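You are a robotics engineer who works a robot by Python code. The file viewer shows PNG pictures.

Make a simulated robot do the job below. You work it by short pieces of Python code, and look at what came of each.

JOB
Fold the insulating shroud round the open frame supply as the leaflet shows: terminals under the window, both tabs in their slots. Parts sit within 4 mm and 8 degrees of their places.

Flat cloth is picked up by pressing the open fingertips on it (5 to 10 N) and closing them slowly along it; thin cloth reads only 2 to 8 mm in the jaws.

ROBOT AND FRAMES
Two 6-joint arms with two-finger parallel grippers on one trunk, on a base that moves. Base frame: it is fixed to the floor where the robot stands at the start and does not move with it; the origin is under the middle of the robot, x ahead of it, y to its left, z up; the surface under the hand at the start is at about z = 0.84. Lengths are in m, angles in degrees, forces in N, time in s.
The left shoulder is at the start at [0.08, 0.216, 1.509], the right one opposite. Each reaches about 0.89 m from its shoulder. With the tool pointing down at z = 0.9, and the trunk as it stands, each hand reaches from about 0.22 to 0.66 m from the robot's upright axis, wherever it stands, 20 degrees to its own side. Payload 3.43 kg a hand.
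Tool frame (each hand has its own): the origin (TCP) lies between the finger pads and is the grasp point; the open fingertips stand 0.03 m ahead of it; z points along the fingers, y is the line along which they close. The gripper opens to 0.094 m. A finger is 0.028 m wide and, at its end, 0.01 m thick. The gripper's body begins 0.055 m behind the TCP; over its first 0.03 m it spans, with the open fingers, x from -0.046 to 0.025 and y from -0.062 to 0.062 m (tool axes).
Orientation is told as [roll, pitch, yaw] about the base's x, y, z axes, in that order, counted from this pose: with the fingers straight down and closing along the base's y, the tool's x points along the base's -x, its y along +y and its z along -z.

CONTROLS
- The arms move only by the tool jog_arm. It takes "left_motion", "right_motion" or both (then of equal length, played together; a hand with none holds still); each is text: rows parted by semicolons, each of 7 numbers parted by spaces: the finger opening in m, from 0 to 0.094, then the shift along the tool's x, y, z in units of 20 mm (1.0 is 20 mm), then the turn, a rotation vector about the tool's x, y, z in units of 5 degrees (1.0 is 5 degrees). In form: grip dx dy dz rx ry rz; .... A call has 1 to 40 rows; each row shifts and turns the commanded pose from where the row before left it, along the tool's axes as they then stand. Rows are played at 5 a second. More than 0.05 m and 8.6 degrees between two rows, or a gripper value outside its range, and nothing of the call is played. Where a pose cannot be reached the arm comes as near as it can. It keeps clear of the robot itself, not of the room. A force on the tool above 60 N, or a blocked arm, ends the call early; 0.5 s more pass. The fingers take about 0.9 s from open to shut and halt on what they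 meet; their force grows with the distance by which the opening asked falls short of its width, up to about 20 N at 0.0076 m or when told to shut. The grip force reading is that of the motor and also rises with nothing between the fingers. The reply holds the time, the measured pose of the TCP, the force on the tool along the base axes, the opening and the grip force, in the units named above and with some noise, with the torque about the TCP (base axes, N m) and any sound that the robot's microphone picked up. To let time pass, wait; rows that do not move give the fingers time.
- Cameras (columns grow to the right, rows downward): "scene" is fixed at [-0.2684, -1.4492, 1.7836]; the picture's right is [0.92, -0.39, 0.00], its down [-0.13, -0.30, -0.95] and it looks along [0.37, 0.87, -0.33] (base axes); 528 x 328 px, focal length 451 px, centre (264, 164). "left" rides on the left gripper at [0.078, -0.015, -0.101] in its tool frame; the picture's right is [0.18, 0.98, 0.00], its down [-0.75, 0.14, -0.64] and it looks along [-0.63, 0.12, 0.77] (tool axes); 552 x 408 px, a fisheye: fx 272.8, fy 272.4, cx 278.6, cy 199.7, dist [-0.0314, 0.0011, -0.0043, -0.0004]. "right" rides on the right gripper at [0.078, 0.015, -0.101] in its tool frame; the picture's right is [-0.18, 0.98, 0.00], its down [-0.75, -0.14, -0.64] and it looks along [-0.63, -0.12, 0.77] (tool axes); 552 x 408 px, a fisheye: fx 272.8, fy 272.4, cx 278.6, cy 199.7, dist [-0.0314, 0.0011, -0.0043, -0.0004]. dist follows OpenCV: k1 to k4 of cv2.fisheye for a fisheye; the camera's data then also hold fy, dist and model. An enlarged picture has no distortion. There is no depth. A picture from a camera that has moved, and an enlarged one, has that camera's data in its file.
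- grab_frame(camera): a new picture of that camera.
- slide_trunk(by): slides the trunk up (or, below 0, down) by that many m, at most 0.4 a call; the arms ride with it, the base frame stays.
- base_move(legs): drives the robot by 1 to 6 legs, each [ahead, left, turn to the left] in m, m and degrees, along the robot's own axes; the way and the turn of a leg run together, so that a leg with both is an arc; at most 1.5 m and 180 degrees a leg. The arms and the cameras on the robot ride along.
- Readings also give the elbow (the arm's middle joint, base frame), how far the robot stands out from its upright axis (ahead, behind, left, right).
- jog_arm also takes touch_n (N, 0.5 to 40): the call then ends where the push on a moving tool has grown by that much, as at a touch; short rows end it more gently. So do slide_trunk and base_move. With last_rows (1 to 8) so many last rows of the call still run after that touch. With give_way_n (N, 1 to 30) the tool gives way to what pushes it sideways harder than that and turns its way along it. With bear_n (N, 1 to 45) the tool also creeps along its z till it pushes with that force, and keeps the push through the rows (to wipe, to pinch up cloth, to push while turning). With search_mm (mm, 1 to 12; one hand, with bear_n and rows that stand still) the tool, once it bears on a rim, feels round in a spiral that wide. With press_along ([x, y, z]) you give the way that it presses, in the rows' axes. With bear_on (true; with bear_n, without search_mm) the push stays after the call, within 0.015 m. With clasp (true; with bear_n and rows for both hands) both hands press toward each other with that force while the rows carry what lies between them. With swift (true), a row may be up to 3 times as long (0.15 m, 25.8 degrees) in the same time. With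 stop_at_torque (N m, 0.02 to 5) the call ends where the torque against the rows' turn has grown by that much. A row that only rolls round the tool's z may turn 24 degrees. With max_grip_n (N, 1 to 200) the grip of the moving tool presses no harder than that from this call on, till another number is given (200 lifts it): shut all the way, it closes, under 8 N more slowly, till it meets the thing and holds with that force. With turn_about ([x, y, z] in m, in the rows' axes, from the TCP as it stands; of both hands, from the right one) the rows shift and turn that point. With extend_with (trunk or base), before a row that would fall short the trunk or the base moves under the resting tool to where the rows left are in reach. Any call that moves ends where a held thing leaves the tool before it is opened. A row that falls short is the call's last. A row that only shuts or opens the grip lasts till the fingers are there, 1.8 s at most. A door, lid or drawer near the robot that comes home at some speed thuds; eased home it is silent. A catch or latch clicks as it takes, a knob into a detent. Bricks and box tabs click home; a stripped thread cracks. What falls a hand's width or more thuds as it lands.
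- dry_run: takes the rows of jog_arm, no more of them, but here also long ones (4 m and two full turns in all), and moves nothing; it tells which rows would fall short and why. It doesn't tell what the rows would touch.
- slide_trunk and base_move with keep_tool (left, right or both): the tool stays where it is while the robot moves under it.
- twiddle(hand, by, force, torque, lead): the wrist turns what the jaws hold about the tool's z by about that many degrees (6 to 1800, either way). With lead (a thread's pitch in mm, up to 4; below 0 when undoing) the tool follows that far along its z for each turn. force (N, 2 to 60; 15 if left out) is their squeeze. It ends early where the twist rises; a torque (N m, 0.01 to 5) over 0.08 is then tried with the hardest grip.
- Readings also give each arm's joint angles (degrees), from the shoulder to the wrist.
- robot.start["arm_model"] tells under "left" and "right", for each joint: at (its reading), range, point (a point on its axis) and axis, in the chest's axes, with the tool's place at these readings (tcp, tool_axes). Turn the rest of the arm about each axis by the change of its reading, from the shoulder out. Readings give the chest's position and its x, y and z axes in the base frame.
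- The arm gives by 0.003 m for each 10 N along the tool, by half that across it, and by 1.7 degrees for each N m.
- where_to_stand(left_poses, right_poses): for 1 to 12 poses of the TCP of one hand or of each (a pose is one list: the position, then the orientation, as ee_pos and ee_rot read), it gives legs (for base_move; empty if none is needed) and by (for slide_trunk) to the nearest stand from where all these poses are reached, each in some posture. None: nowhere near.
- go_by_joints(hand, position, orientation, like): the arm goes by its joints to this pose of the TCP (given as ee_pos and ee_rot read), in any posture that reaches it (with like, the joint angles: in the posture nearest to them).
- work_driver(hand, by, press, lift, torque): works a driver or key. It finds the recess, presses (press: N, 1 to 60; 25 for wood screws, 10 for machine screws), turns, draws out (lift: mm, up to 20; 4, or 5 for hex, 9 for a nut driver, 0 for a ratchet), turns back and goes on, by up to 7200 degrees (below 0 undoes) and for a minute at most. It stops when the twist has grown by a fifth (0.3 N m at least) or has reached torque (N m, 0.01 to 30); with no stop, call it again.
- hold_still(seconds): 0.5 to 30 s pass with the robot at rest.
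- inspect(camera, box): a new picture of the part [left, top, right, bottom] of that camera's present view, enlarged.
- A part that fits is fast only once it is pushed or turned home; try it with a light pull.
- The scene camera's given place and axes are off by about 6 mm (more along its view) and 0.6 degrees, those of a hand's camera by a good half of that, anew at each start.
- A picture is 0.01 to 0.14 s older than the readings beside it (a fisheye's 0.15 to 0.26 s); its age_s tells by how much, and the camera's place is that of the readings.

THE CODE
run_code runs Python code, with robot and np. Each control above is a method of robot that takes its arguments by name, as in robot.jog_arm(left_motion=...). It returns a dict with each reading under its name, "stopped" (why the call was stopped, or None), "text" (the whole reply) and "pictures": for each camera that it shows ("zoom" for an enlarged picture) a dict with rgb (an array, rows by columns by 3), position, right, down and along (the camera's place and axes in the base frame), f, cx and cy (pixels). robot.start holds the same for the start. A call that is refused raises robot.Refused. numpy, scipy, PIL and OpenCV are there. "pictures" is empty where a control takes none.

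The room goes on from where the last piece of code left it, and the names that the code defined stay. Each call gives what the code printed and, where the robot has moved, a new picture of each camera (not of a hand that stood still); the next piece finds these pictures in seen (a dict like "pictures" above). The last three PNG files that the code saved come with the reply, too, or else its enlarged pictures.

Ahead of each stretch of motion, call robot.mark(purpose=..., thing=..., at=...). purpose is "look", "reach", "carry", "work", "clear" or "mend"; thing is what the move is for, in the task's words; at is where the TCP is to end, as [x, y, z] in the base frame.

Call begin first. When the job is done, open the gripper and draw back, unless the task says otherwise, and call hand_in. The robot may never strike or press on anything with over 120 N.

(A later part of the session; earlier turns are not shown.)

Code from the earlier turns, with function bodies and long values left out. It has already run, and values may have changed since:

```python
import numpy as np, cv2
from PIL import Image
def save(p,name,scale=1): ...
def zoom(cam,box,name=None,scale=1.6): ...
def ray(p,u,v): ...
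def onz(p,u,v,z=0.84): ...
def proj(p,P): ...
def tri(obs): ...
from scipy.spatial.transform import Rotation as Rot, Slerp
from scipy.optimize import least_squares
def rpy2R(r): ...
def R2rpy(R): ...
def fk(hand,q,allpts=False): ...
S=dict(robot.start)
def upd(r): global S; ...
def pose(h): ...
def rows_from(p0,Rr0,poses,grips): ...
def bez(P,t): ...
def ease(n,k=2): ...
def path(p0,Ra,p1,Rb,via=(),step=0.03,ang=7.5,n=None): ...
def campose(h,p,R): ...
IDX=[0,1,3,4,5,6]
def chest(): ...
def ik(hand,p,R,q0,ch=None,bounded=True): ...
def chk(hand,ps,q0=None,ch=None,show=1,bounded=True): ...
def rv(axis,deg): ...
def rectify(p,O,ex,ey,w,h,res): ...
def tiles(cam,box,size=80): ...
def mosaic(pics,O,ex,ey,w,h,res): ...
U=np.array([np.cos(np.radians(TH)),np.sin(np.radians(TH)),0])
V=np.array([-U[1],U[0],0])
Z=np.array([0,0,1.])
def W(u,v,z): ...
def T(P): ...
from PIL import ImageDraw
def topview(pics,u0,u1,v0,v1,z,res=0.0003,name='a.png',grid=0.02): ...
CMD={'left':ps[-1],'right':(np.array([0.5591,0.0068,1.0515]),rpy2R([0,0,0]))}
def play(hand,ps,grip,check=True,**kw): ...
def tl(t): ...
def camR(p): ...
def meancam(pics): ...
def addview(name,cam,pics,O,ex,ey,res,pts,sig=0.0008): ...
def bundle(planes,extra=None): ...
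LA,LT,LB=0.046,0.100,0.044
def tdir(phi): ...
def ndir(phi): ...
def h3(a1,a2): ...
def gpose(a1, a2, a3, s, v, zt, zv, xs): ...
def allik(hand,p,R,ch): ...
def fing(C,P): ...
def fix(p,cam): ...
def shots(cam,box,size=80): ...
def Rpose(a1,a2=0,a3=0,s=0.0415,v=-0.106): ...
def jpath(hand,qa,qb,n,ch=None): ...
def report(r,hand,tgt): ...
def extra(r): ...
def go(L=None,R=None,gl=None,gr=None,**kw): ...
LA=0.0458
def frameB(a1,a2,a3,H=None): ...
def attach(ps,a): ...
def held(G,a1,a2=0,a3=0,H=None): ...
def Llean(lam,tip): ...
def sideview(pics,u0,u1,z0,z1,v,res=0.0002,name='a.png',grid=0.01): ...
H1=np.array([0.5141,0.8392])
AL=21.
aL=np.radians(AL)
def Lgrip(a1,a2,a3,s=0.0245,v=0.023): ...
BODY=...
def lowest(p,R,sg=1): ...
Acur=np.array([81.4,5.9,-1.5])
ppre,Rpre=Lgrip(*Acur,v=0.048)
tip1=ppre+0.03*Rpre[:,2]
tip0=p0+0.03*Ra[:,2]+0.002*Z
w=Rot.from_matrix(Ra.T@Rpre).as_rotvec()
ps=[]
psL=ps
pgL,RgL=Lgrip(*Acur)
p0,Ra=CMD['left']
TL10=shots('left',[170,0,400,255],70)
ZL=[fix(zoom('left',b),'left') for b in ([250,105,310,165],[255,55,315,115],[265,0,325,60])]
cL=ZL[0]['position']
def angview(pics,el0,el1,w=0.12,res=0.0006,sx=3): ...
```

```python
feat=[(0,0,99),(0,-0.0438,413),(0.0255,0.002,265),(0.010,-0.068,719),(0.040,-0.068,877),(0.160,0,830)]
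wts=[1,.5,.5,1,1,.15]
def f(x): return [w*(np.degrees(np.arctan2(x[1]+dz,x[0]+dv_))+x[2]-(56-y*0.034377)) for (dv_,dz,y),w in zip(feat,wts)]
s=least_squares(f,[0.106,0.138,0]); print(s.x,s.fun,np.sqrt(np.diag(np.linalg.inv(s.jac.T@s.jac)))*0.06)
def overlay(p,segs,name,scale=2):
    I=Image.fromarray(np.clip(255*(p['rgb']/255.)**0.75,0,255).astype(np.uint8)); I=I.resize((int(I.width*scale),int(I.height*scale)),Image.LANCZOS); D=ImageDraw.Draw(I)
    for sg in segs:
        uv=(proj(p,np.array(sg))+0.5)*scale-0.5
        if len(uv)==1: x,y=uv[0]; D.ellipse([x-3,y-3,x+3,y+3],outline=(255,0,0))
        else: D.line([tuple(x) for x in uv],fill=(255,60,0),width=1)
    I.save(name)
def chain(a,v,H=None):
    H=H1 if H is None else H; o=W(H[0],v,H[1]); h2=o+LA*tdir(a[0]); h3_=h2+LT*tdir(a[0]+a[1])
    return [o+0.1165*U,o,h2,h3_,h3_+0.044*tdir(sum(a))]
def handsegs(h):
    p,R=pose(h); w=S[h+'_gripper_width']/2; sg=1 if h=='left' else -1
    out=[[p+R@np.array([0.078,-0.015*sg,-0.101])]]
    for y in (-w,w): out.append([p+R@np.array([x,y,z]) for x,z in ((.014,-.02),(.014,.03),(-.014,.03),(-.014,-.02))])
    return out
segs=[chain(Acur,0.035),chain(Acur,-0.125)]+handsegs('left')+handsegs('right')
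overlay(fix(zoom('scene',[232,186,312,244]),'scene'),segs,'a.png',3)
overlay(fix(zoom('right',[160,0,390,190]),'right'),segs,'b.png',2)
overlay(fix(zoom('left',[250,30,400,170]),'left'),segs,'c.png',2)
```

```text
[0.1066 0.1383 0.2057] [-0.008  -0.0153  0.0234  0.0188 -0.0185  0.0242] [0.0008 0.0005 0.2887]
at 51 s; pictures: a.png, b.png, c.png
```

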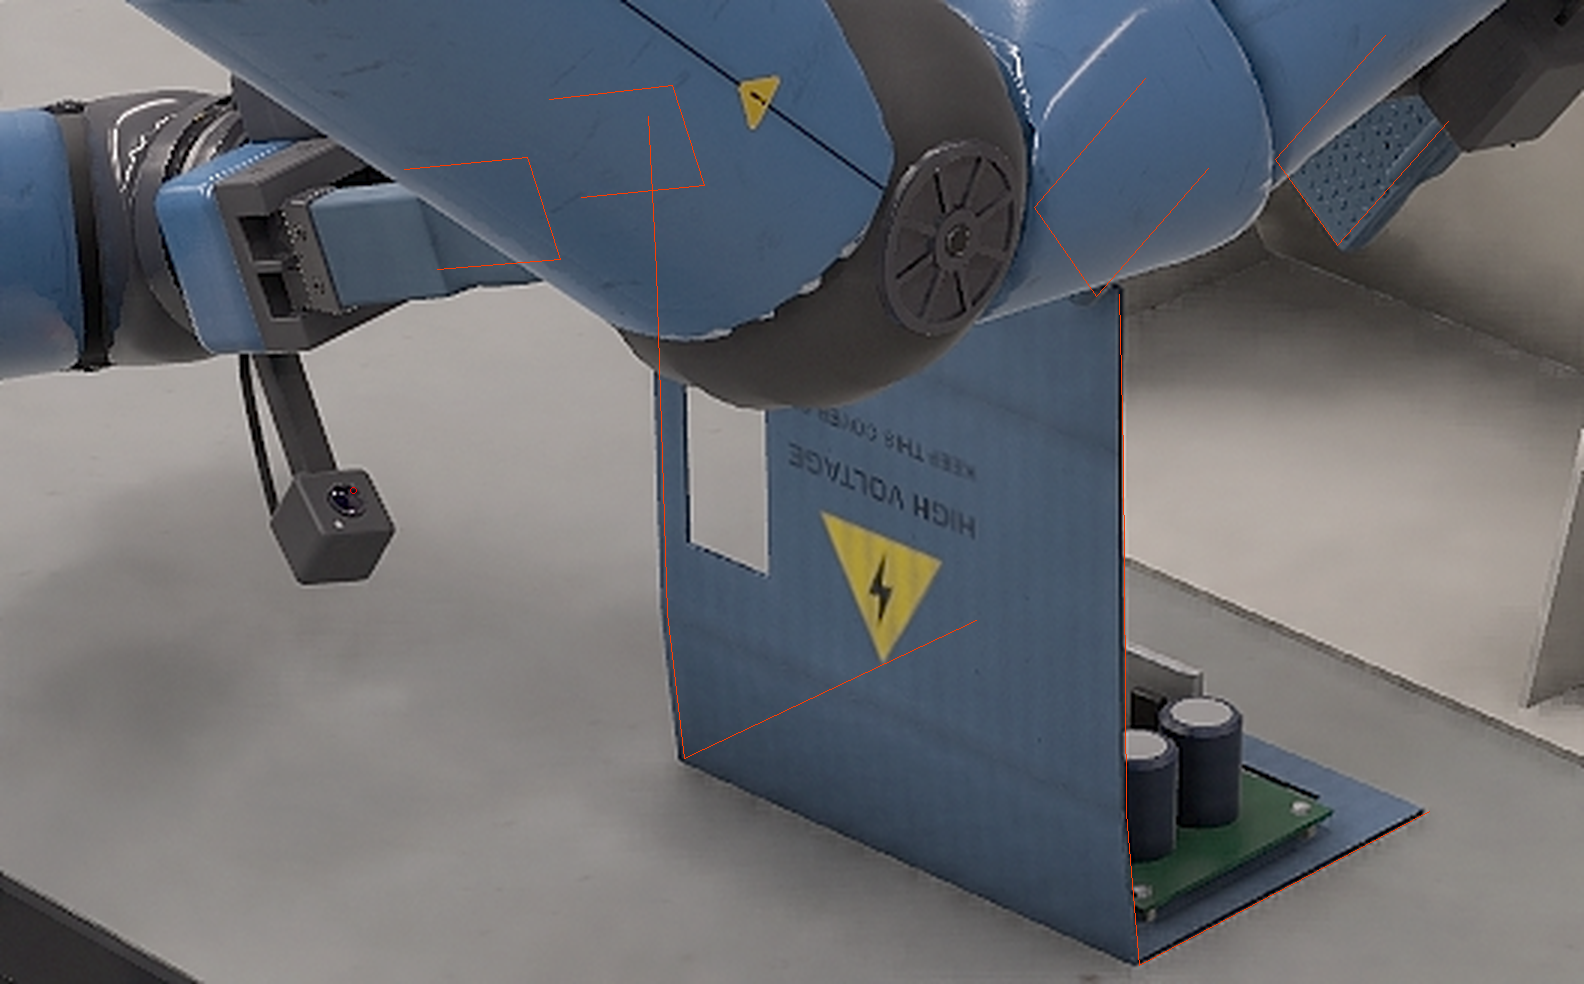

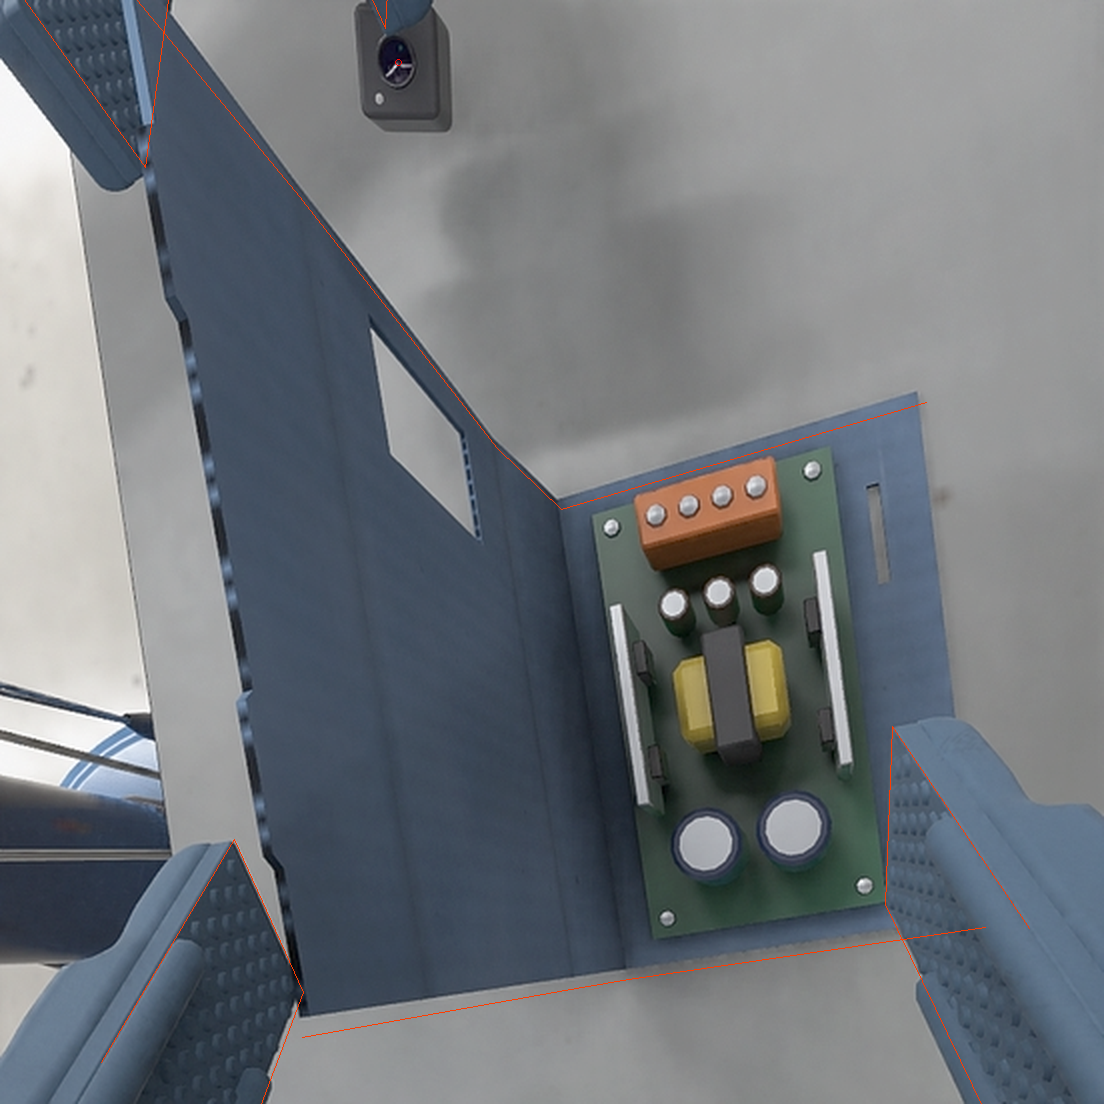

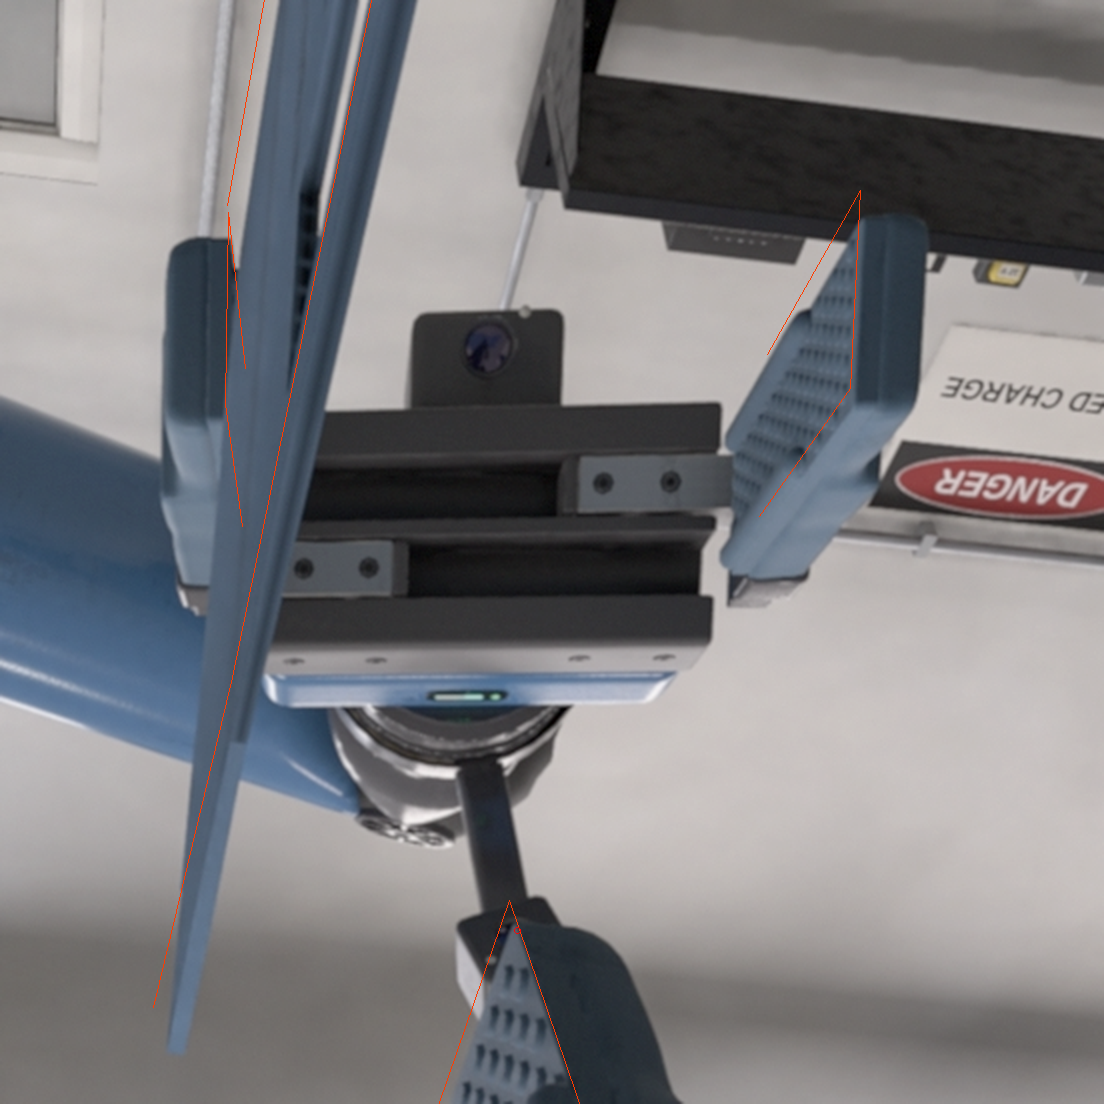

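```python
def sync(h,k=0.8):
    p,R=pose(h); p0,Ra=CMD[h]
    CMD[h]=(p0+k*(p-p0),Rot.from_rotvec(k*Rot.from_matrix(R@Ra.T).as_rotvec()).as_matrix()@Ra)
sync('left')
_,RgL=Lgrip(81.4,6.4,0.5); pgL=W(0.5028,0.024,1.013)-0.03*RgL[:,2]
robot.mark(purpose='reach',thing='insulating shroud, front wall',at=pgL.tolist())
ps=path(*CMD['left'],pgL,RgL,step=0.009)
go(ps+[ps[-1]]*2,None,0.016)
ZL=[fix(zoom('left',b),'left') for b in ([245,105,315,175],[255,55,315,115],[265,0,325,60])]
print(T(ZL[0]['position'])); angview(ZL,20,62).save('a.png')
segs=handsegs('left')
overlay(fix(zoom('right',[160,0,260,60]),'right'),segs,'b.png',1.8)
```

```text
t 52.2 left uvz [0.5033 0.0531 1.0014] err uvz mm [ 0.2  1.1 -0.9] deg [-0.1  0.1 -0.4] F [-1.2 -0.2 -0.6] M [ 0.007 -0.035  0.   ] w 0.0157 0.1 q [  35.    4.   70.  108. -108. -102.]
stopped None chest [0.0007, -0.0, 1.408]
  > left_mean force: [0.02, 0.09, -0.32]
  > right_mean force: [-0.21, -0.24, 0.02]
[0.4925 0.116  0.8985]
at 52 s; pictures: scene, left, a.png, b.png
```

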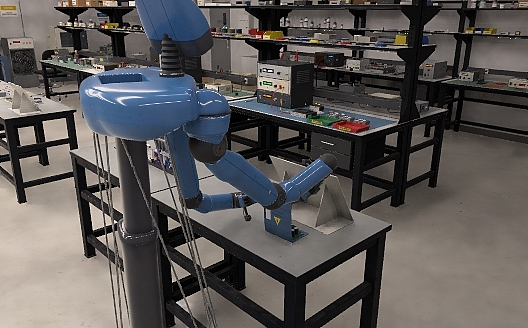

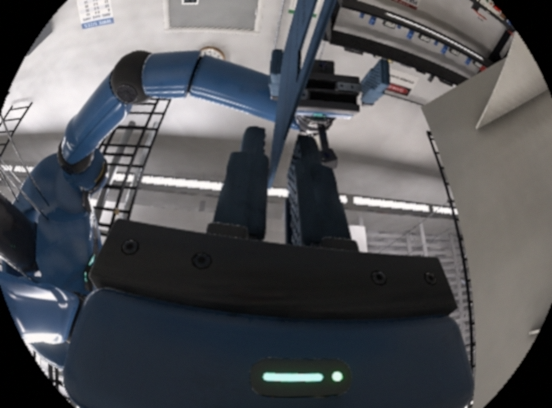

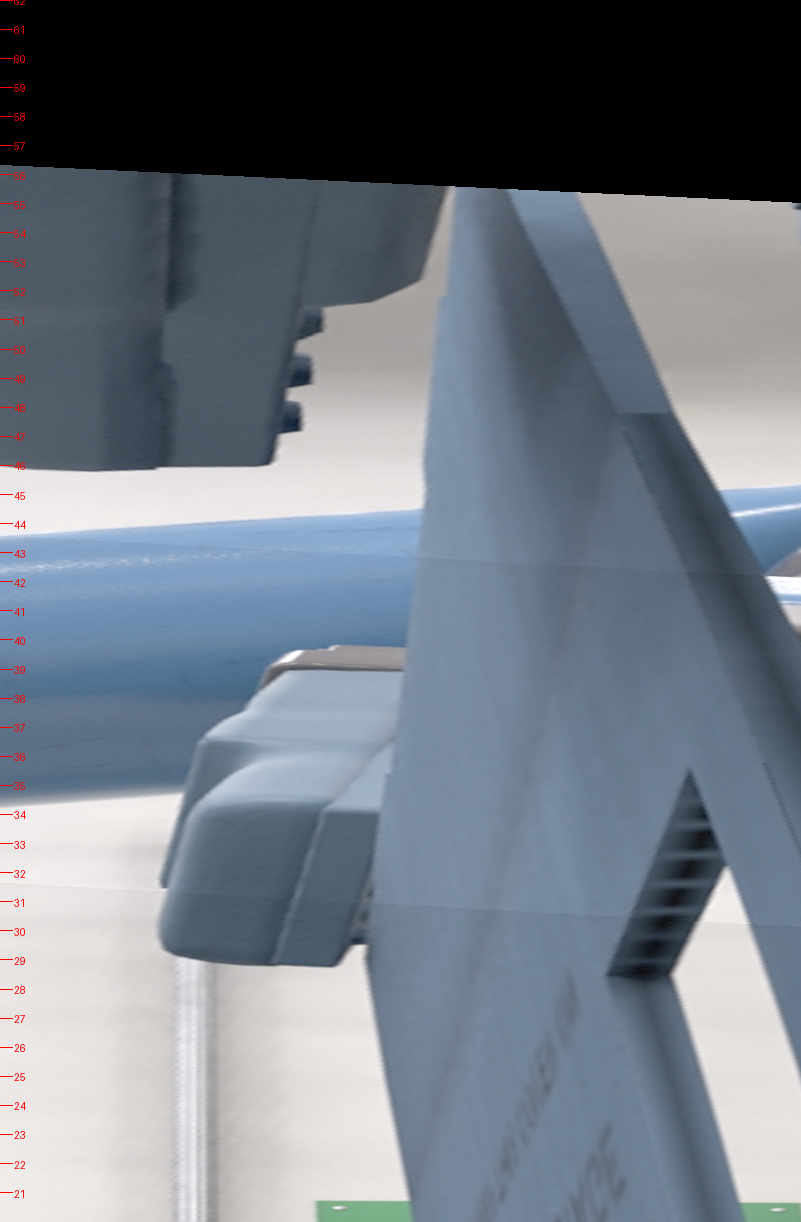

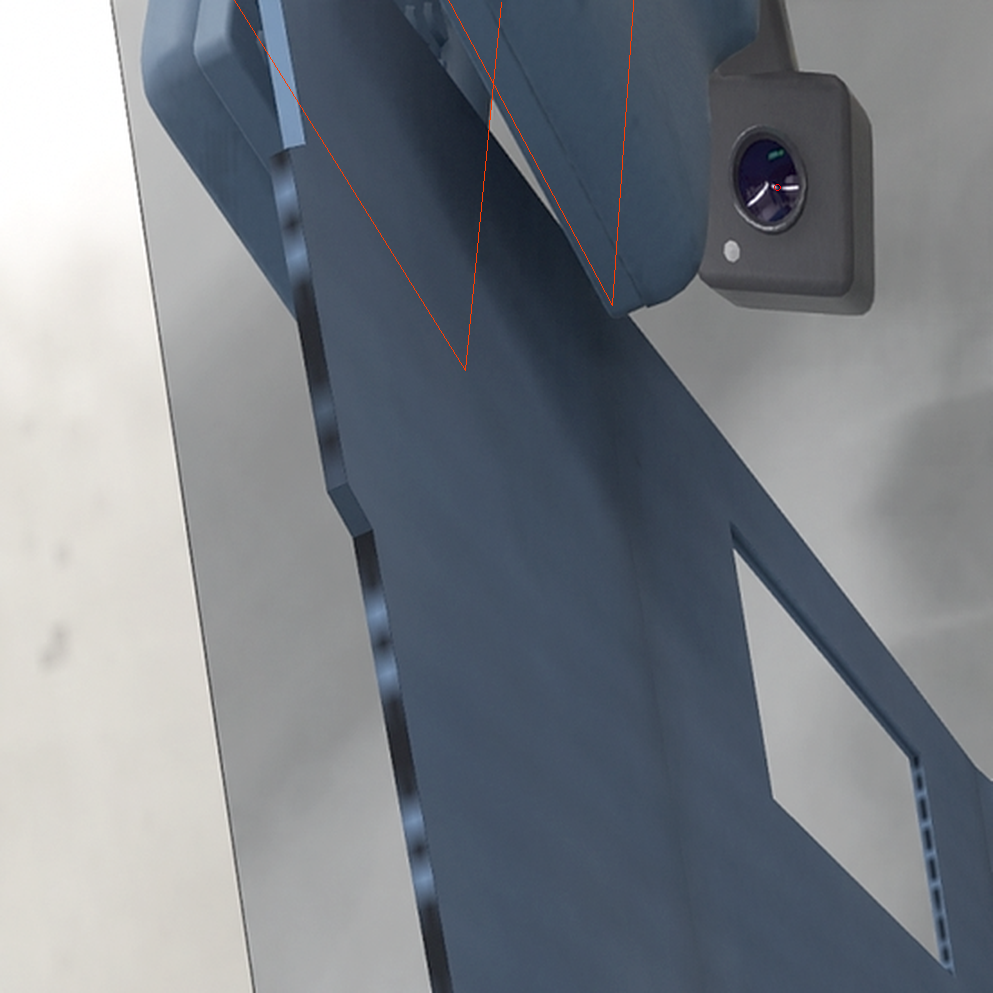

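```python
def Rhold(psi,el,roll,corner):
    a,e=np.radians([psi,el]); z=W(np.sin(a)*np.cos(e),np.cos(a)*np.cos(e),-np.sin(e))
    x=Z-(Z@z)*z; x/=np.linalg.norm(x); R=np.stack([x,np.cross(z,x),z],1)@rv([0,0,1],roll)
    cs=[R@np.array([-0.0135,y,0.03]) for y in (-0.009,0.009)]; c=max(cs,key=lambda c:c@V)
    return corner-c,R
for psi,el in ((15,32),(20,30),(25,30),(18,34)):
    p,R=Rhold(psi,el,0,W(0.540,-0.1195,0.8398)); q,e=ik('right',p,R,S['right_joint angles'])
    print(psi,el,q[IDX].round(),round(e,1),lowest(p,R,-1),[T(p+R@np.array([x,y,0.03])).round(4).tolist() for x in (-.0135,.0135) for y in (-.009,.009)])
seq=[(81.4,6.4,0.5),(100,15,3),(112,25,5),(112,35,10),(105,48,22),(97,60,38),(92,70,55),(90,78,70),(90,84,82),(90,90,90)]
ps=[Lgrip(*a) for a in seq]
for a,(p,R),(q,e) in zip(seq,ps,chk('left',ps,show=0)): print(a,T(p).round(3),q[IDX].round(),round(e,1),lowest(p,R),'max u',round(((p+BODY@R.T)@U).max(),3))
```

```text
15 32 [-14.  34.  34.  62. -74.  74.] 0.0 [0.019, 0.177, 0.091] [[0.54, -0.1195, 0.8398], [0.5574, -0.1242, 0.8398], [0.5437, -0.1057, 0.8627], [0.5611, -0.1103, 0.8627]]
20 30 [-14.  29.  41.  64. -71.  78.] 0.0 [0.016, 0.174, 0.084] [[0.54, -0.1195, 0.8398], [0.5569, -0.1257, 0.8398], [0.5446, -0.1068, 0.8632], [0.5615, -0.113, 0.8632]]
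25 30 [-14.  25.  49.  64. -68.  83.] 0.0 [0.016, 0.174, 0.084] [[0.54, -0.1195, 0.8398], [0.5563, -0.1271, 0.8398], [0.5457, -0.1073, 0.8632], [0.562, -0.1149, 0.8632]]
18 34 [-15.  30.  43.  59. -72.  81.] 0.0 [0.022, 0.179, 0.098] [[0.54, -0.1195, 0.8398], [0.5571, -0.1251, 0.8398], [0.5447, -0.1051, 0.8622], [0.5618, -0.1107, 0.8622]]
(81.4, 6.4, 0.5) [0.503 0.051 0.998] [  35.    4.   70.  107. -107. -103.] 0.0 [0.095, 0.021, 0.04] max u 0.567
(100, 15, 3) [0.571 0.051 0.987] [ 34.  10.  62. 107. -97. -77.] 0.0 [0.064, 0.026, 0.038] max u 0.627
(112, 25, 5) [0.615 0.051 0.958] [ 33.  14.  53. 104. -89. -59.] 0.0 [0.032, 0.033, 0.029] max u 0.656
(112, 35, 10) [0.628 0.051 0.942] [ 33.  15.  52. 101. -85. -45.] 0.0 [0.021, 0.046, 0.028] max u 0.661
(105, 48, 22) [0.629 0.051 0.93 ] [ 33.  13.  58.  95. -81. -25.] 0.0 [0.024, 0.077, 0.039] max u 0.655
(97, 60, 38) [0.625 0.051 0.92 ] [ 33.  11.  63.  87. -79.  -1.] 0.0 [0.021, 0.114, 0.055] max u 0.655
(92, 70, 55) [0.622 0.051 0.908] [ 33.  12.  64.  79. -81.  23.] 0.0 [0.017, 0.149, 0.067] max u 0.662
(90, 78, 70) [0.619 0.051 0.894] [ 33.  15.  61.  73. -84.  44.] 0.0 [0.02, 0.169, 0.072] max u 0.674
(90, 84, 82) [0.617 0.051 0.882] [ 32.  19.  55.  69. -88.  58.] 0.0 [0.014, 0.173, 0.069] max u 0.678
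(90, 90, 90) [0.614 0.051 0.871] [ 32.  23.  46.  67. -91.  68.] 0.0 [0.01, 0.166, 0.06] max u 0.676
at 52 s; pictures: none, as the robot has not moved
```

```python
sync('left',0.6)
p0,Ra=CMD['left']; p1=p0-0.001*V-0.0003*U
go([(p1,RgL),(p1,RgL)],None,[0.016,0.0])
sync('right')
pH,RH=Rhold(20,31,0,W(0.540,-0.1190,0.8398))
robot.mark(purpose='reach',thing='insulating shroud: hold its base down',at=pH.tolist())
p0,Ra=CMD['right']; ppre=pH+0.012*Z-0.006*V
ps=path(p0,Ra,ppre,RH,via=[p0-0.07*V+0.01*Z,ppre-0.035*V+0.04*Z],step=0.02)
print([T(p+0.03*R[:,2]).round(3).tolist() for p,R in ps])
gs=[0.094]*5+[0.0]*(len(ps)-5+2)
if S['left_grip_force']>10 and S['left_gripper_width']>0.0005:
    go(None,ps+[ps[-1]]*2,None,gs)
TR4=shots('right',[150,0,420,200],70)
_=topview(TR4,0.49,0.64,-0.16,0.05,0.8398,0.0002,'a.png',0.01)
zoom('scene',[245,175,326,245],'c.png',2.4)
```

```text
t 53.1 left uvz [0.5026 0.051  1.0018] err uvz mm [-0.3 -0.7  0.1] deg [-0.   0.2  0.2] F [-0.3 -0.2  0.2] M [-0.021 -0.024 -0.01 ] w 0.0012 19.6 q [  35.    3.   71.  108. -107. -102.]
stopped None chest [0.0008, -0.0, 1.408]
[[0.548, -0.111, 1.026], [0.548, -0.12, 1.026], [0.549, -0.131, 1.022], [0.549, -0.14, 1.013], [0.549, -0.146, 1.002], [0.549, -0.15, 0.987], [0.549, -0.152, 0.971], [0.549, -0.152, 0.954], [0.549, -0.15, 0.936], [0.549, -0.147, 0.918], [0.549, -0.142, 0.902], [0.549, -0.136, 0.886], [0.55, -0.129, 0.873], [0.551, -0.124, 0.866], [0.551, -0.122, 0.863]]
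t 56.8 right uvz [ 0.5414 -0.1454  0.8785] err uvz mm [-0.6  0.3 -0.3] deg [-0.1 -0.1 -0.1] F [ 0.7 -1.4  0.6] M [-0.008 -0.018  0.01 ] w 0.0 15.9 q [-13.  28.  47.  62. -73.  82.]
stopped None chest [0.0007, -0.0, 1.408]
  > left_mean force: [-0.47, -0.02, 0.2]
  > right_mean force: [0.2, 0.12, -0.16]
at 57 s; pictures: scene, right, left, a.png, c.png
```

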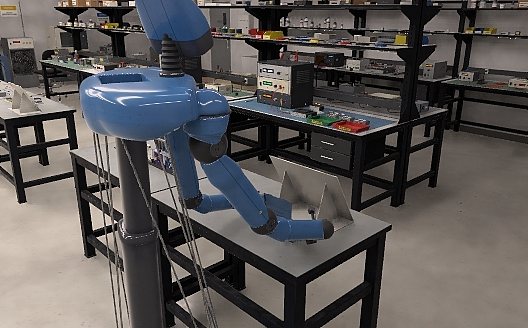

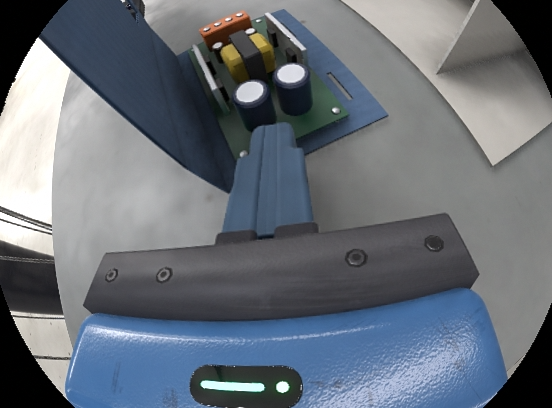

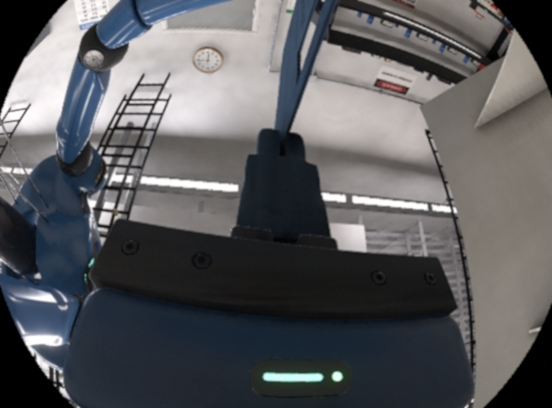

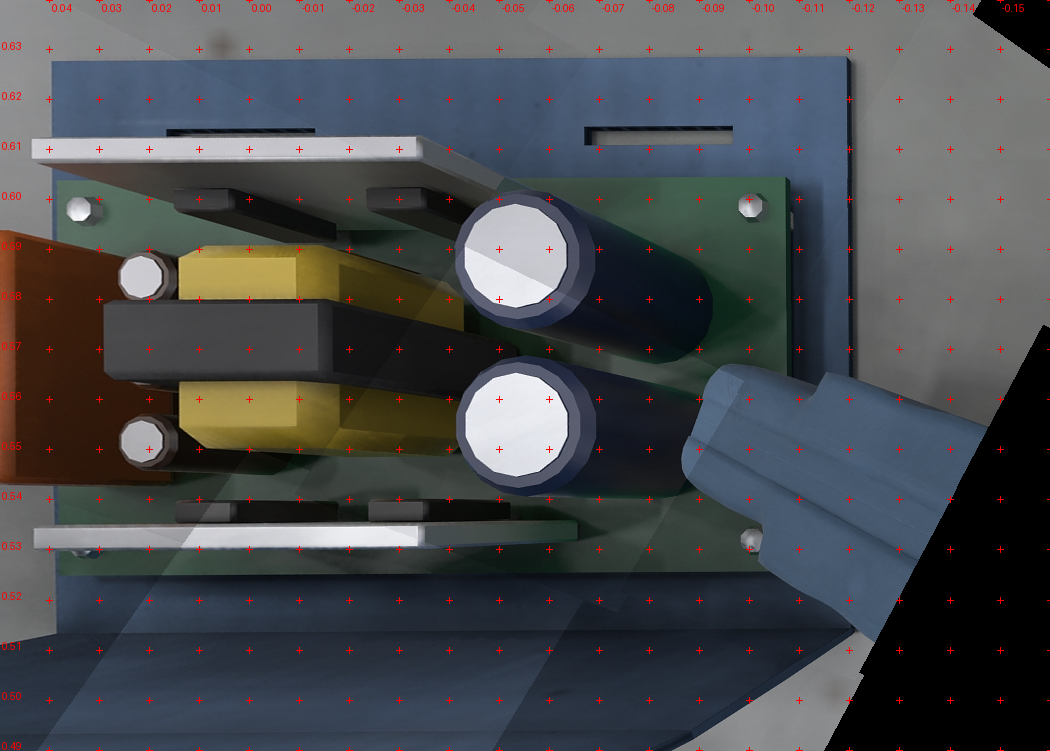

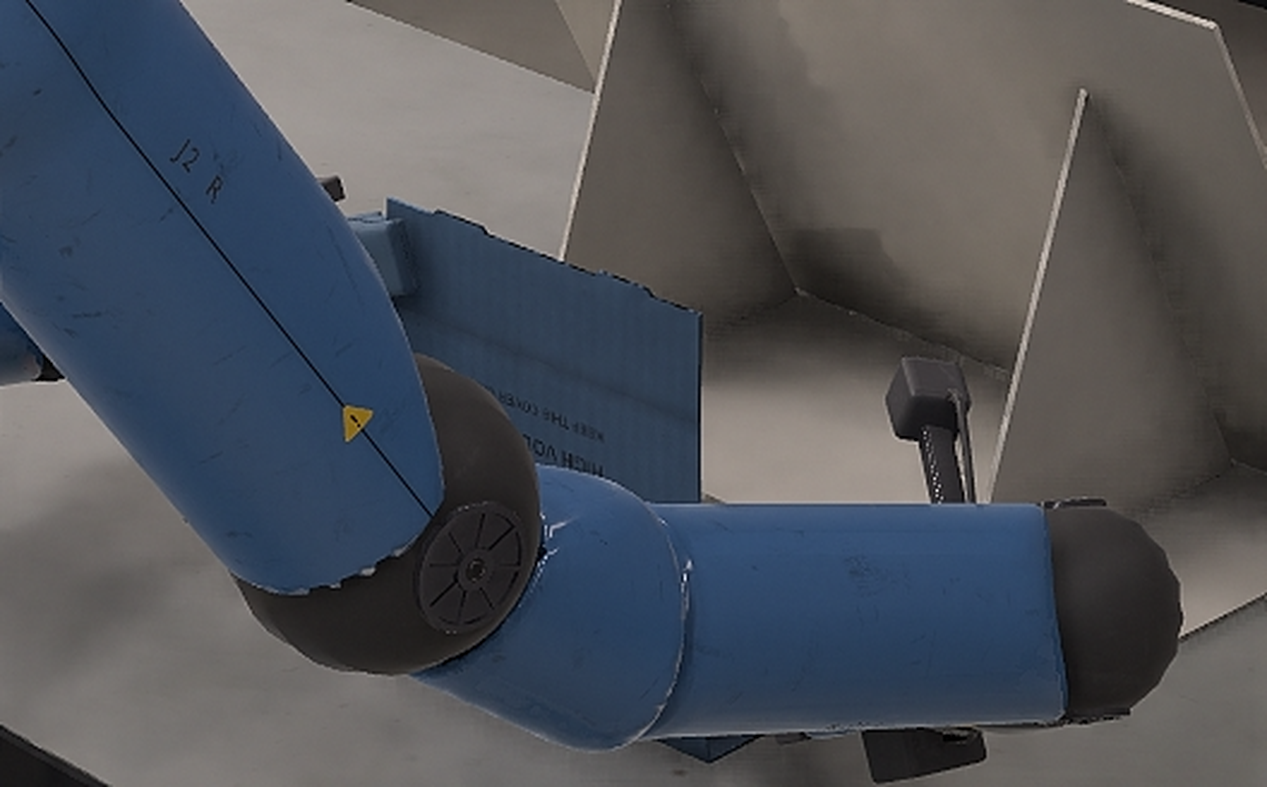

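```python
p1,_=Rhold(20,31,0,W(0.5410,-0.1162,0.8425))
robot.mark(purpose='work',thing='insulating shroud: hold its base down',at=(p1-0.004*Z).tolist())
ps=path(*CMD['right'],p1,RH,step=0.005)+[(p1-d*Z,RH) for d in np.arange(1,9)*0.001]
go(None,ps,None,0.0,touch_n=6)
r=upd(robot.hold_still(seconds=0.6)); extra(r); print(T(pose('right')[0]-p1))
TR5=shots('right',[150,0,420,200],70)
_=topview(TR5,0.49,0.64,-0.16,0.05,0.8398,0.0002,'a.png',0.01)
```

```text
t 58.9 right uvz [ 0.5431 -0.1381  0.8703] err uvz mm [ 0.  -1.2  8.8] deg [ 0.1 -0.1 -0.1] F [-1.  -1.5  3.9] M [0.134 0.009 0.02 ] w 0.0 15.6 q [-14.  29.  43.  63. -71.  79.]
stopped stopped in row 8 (right hand): the force on the tool changed by as much as was asked; the commanded pose now lies on the row's line, as far along as the tool got chest [0.0005, -0.0001, 1.4079]
  > stopped in row 8 (right hand): the force on the tool changed by as much as was asked; the commanded pose now lies on the row's line, as far along as the tool got
stopped None chest [0.0007, -0.0, 1.408]
  > left_mean force: [-0.25, 0.16, 0.33]
  > right_mean force: [0.13, -0.79, 1.41]
[ 0.0001 -0.0006  0.0003]
at 59 s; pictures: scene, right, a.png
```

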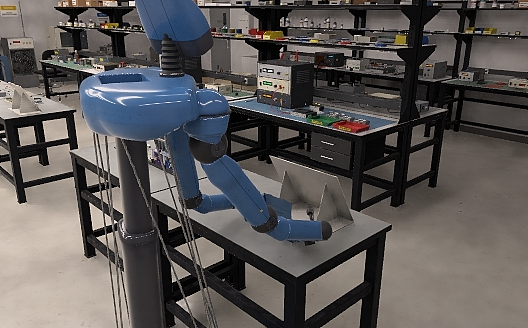

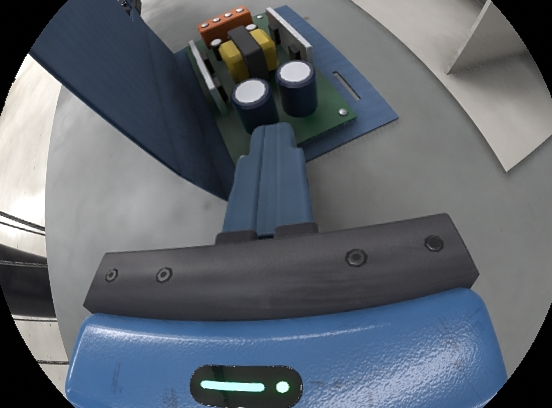

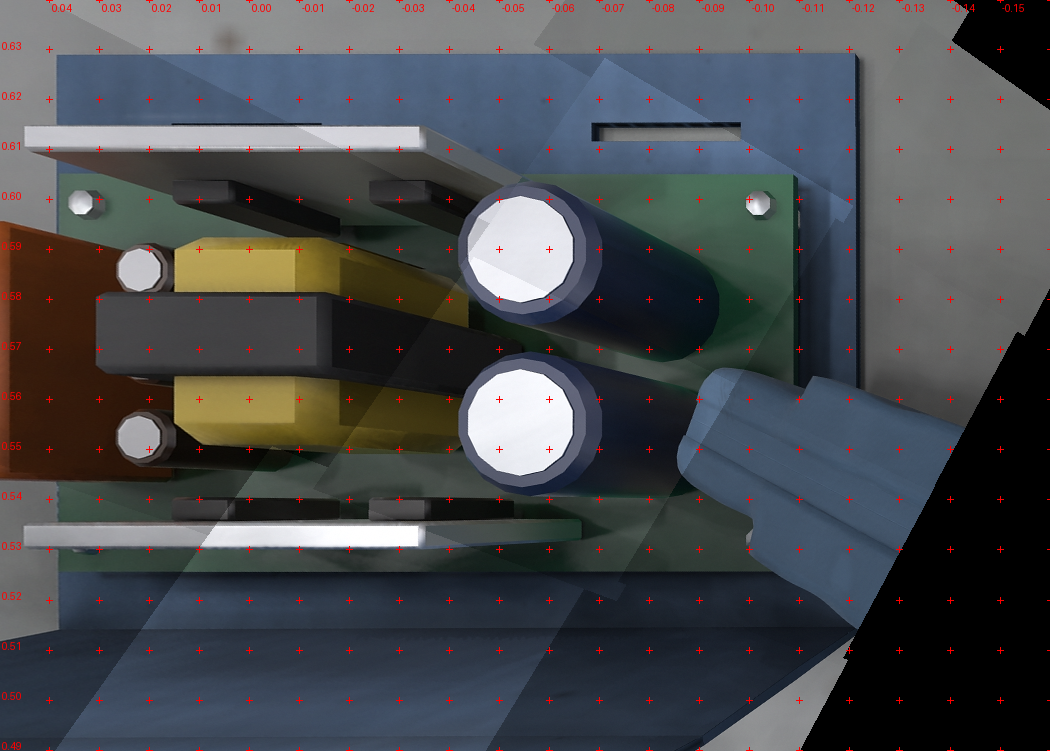

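```python
CMD['right']=pose('right'); p0,Ra=CMD['right']
go(None,[(p0-d*Z,Ra) for d in (0.0008,0.0016,0.0016,0.0016)],None,0.0)
TR6=shots('right',[150,0,420,200],70)
_=topview(TR6,0.49,0.64,-0.16,0.05,0.8398,0.0002,'a.png',0.01)
```

```text
t 60.3 right uvz [ 0.5425 -0.138   0.8708] err uvz mm [-0.6 -0.5  2.6] deg [ 0.2 -0.2 -0.1] F [-0.3 -1.6  4.4] M [ 0.095 -0.007 -0.05 ] w 0.0 15.7 q [-14.  29.  43.  63. -71.  79.]
stopped None chest [0.0002, -0.0002, 1.408]
  > left_mean force: [0.11, -0.01, -0.03]
  > right_mean force: [0.36, -0.65, 5.01]
at 60 s; pictures: scene, a.png
```

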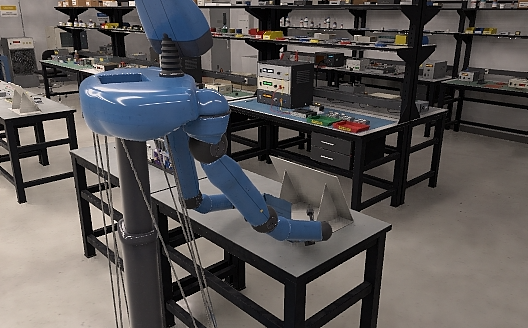

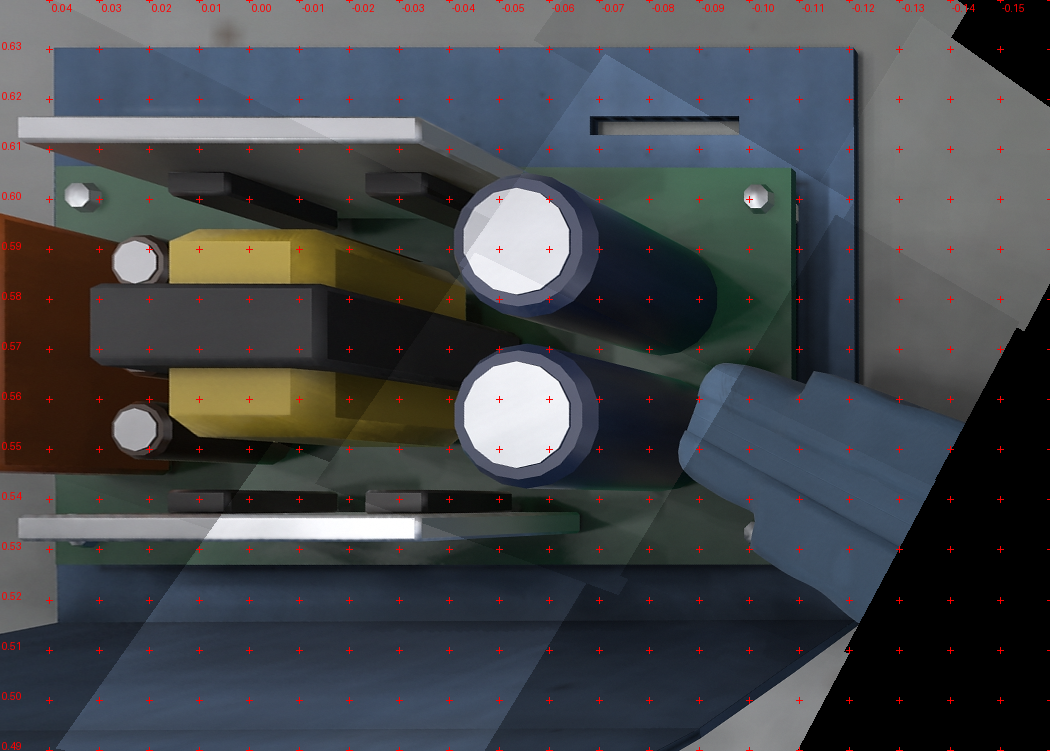

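```python
H1=np.array([0.5140,0.8422]); A0=np.array([81.4,6.4,0.5])
GL=attach(CMD['left'],A0); print(GL[0],GL[0]+0.03*GL[1][:,2])
def apath(keys,step=7.0,e=2):
    from scipy.interpolate import PchipInterpolator
    keys=np.array(keys,float); d=np.r_[0,np.cumsum(np.maximum(np.abs(np.diff(keys.sum(1))),np.abs(np.diff(keys,axis=0)).max(1)))]
    n=max(3,int(np.ceil(d[-1]/step))+e); return PchipInterpolator(d,keys)(ease(n,e)*d[-1])
robot.mark(purpose='work',thing='insulating shroud: fold the top over the supply',at=held(GL,90,82,70)[0].tolist())
A1=np.array([107,32,6]); ps=[held(GL,*a) for a in apath([A0,A1],6)]
print([lowest(*p) for p in ps[::3]],lowest(*ps[-1]))
go(ps+[ps[-1]]*2,None,0.0)
TR7=shots('right',[130,0,440,215],75)
_=sideview(TR7,0.49,0.66,0.82,0.96,-0.121,0.00018,'a.png')
TL11=shots('left',[130,0,450,150],80)
_=sideview(TL11,0.49,0.68,0.82,1.0,0.035,0.0002,'b.png')
overlay(fix(zoom('scene',[262,180,326,230]),'scene'),[chain(A1,0.036,[0.514,0.8392]),chain(A1,-0.124,[0.514,0.8392])],'c.png',2.4)
```

```text
[ 0.0143 -0.0517  0.    ] [ 0.0251 -0.0237  0.    ]
[[0.1, 0.026, 0.044], [0.084, 0.027, 0.044], [0.063, 0.031, 0.041], [0.042, 0.038, 0.036]] [0.035, 0.04, 0.033]
t 63.2 left uvz [0.6139 0.0508 0.9593] err uvz mm [-0.7 -0.8 -0.5] deg [0.1 0.  0.2] F [0.4 0.5 2. ] M [-0.088 -0.028  0.1  ] w 0.001 20.2 q [ 33.  13.  56. 104. -88. -55.]
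stopped None chest [-0.0004, -0.0007, 1.4098]
  > left_mean force: [1.26, 0.56, 2.1]
  > right_mean force: [0.08, -0.93, 4.97]
at 63 s; pictures: scene, left, a.png, b.png, c.png
```

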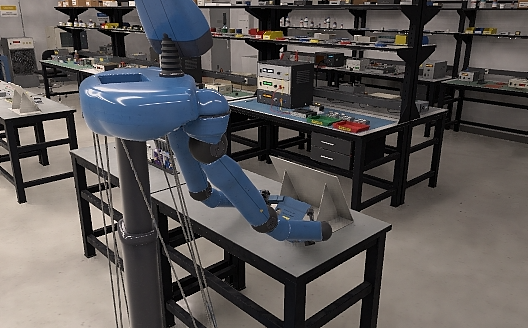

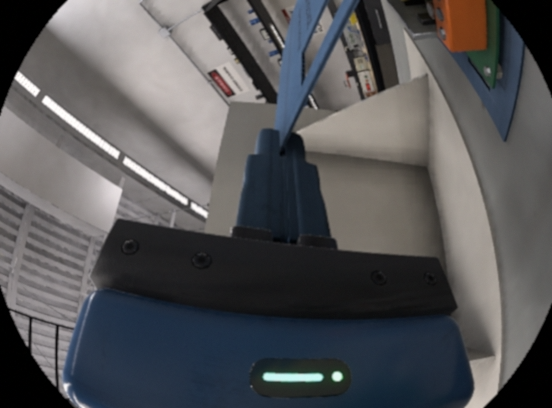

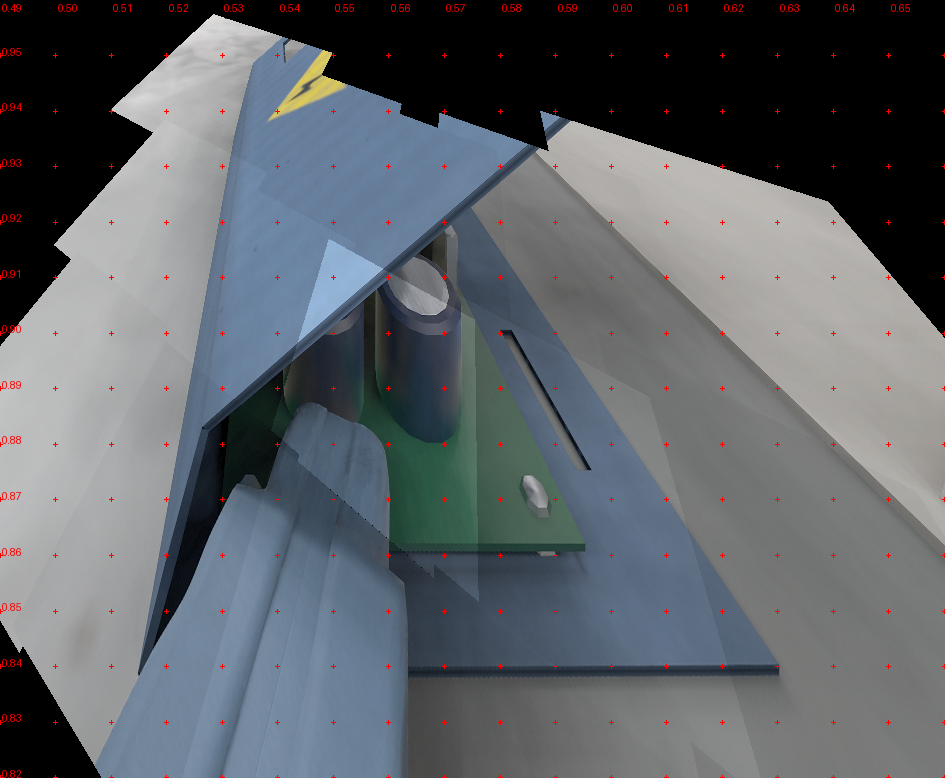

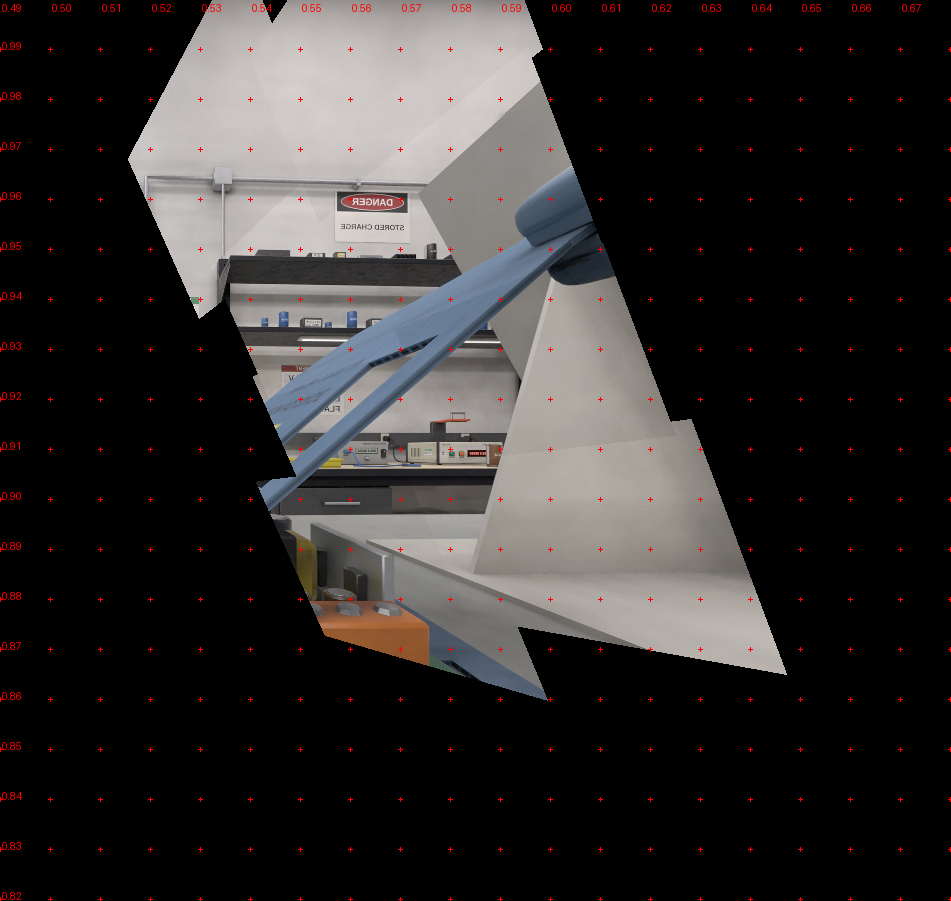

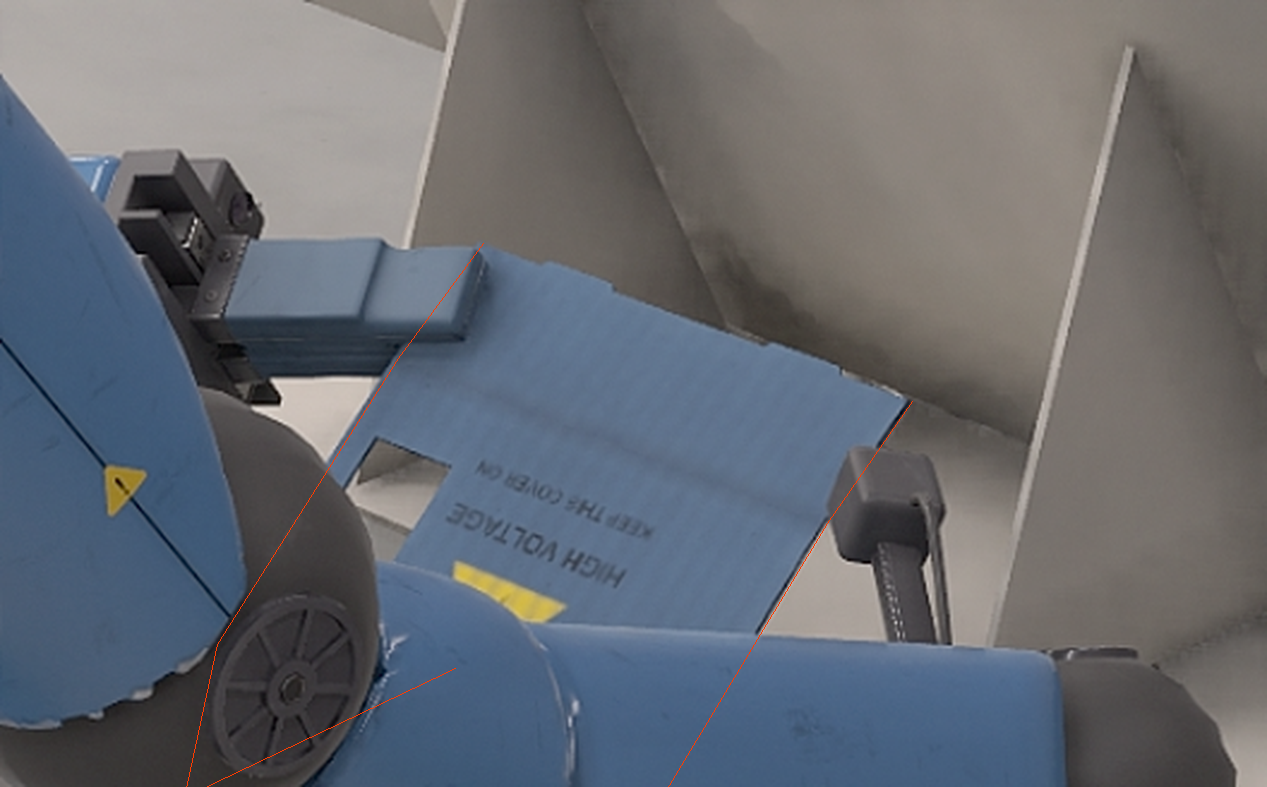

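```python
A2=np.array([90,82,66]); aa=apath([A1,(112.5,40,9),(106,54,24),(96,70,46),A2],5.5); ps=[held(GL,*a) for a in aa]
lo=np.array([lowest(*p) for p in ps]); print(lo.min(0),aa.round().tolist())
if lo.min()>0.012:
    go(ps+[ps[-1]]*2,None,0.0)
TR8=shots('right',[130,0,440,215],75)
_=sideview(TR8,0.49,0.66,0.82,0.92,-0.121,0.00015,'a.png')
TL12=shots('left',[190,0,500,240],80)
_=sideview(TL12,0.49,0.66,0.82,0.96,0.035,0.00015,'b.png')
overlay(fix(zoom('scene',[262,190,326,240]),'scene'),[chain(A2,0.036,[0.514,0.8392]),chain(A2,-0.124,[0.514,0.8392])],'c.png',2.4)
```

```text
[0.011 0.041 0.027] [[108.0, 33.0, 6.0], [110.0, 34.0, 6.0], [112.0, 37.0, 8.0], [112.0, 40.0, 9.0], [112.0, 43.0, 11.0], [110.0, 47.0, 15.0], [108.0, 50.0, 19.0], [106.0, 54.0, 23.0], [104.0, 57.0, 28.0], [102.0, 60.0, 32.0], [100.0, 63.0, 36.0], [98.0, 66.0, 41.0], [96.0, 69.0, 45.0], [95.0, 72.0, 49.0], [93.0, 75.0, 53.0], [92.0, 77.0, 58.0], [91.0, 80.0, 62.0], [90.0, 81.0, 65.0], [90.0, 82.0, 66.0]]
at 63 s; pictures: a.png, b.png, c.png
```

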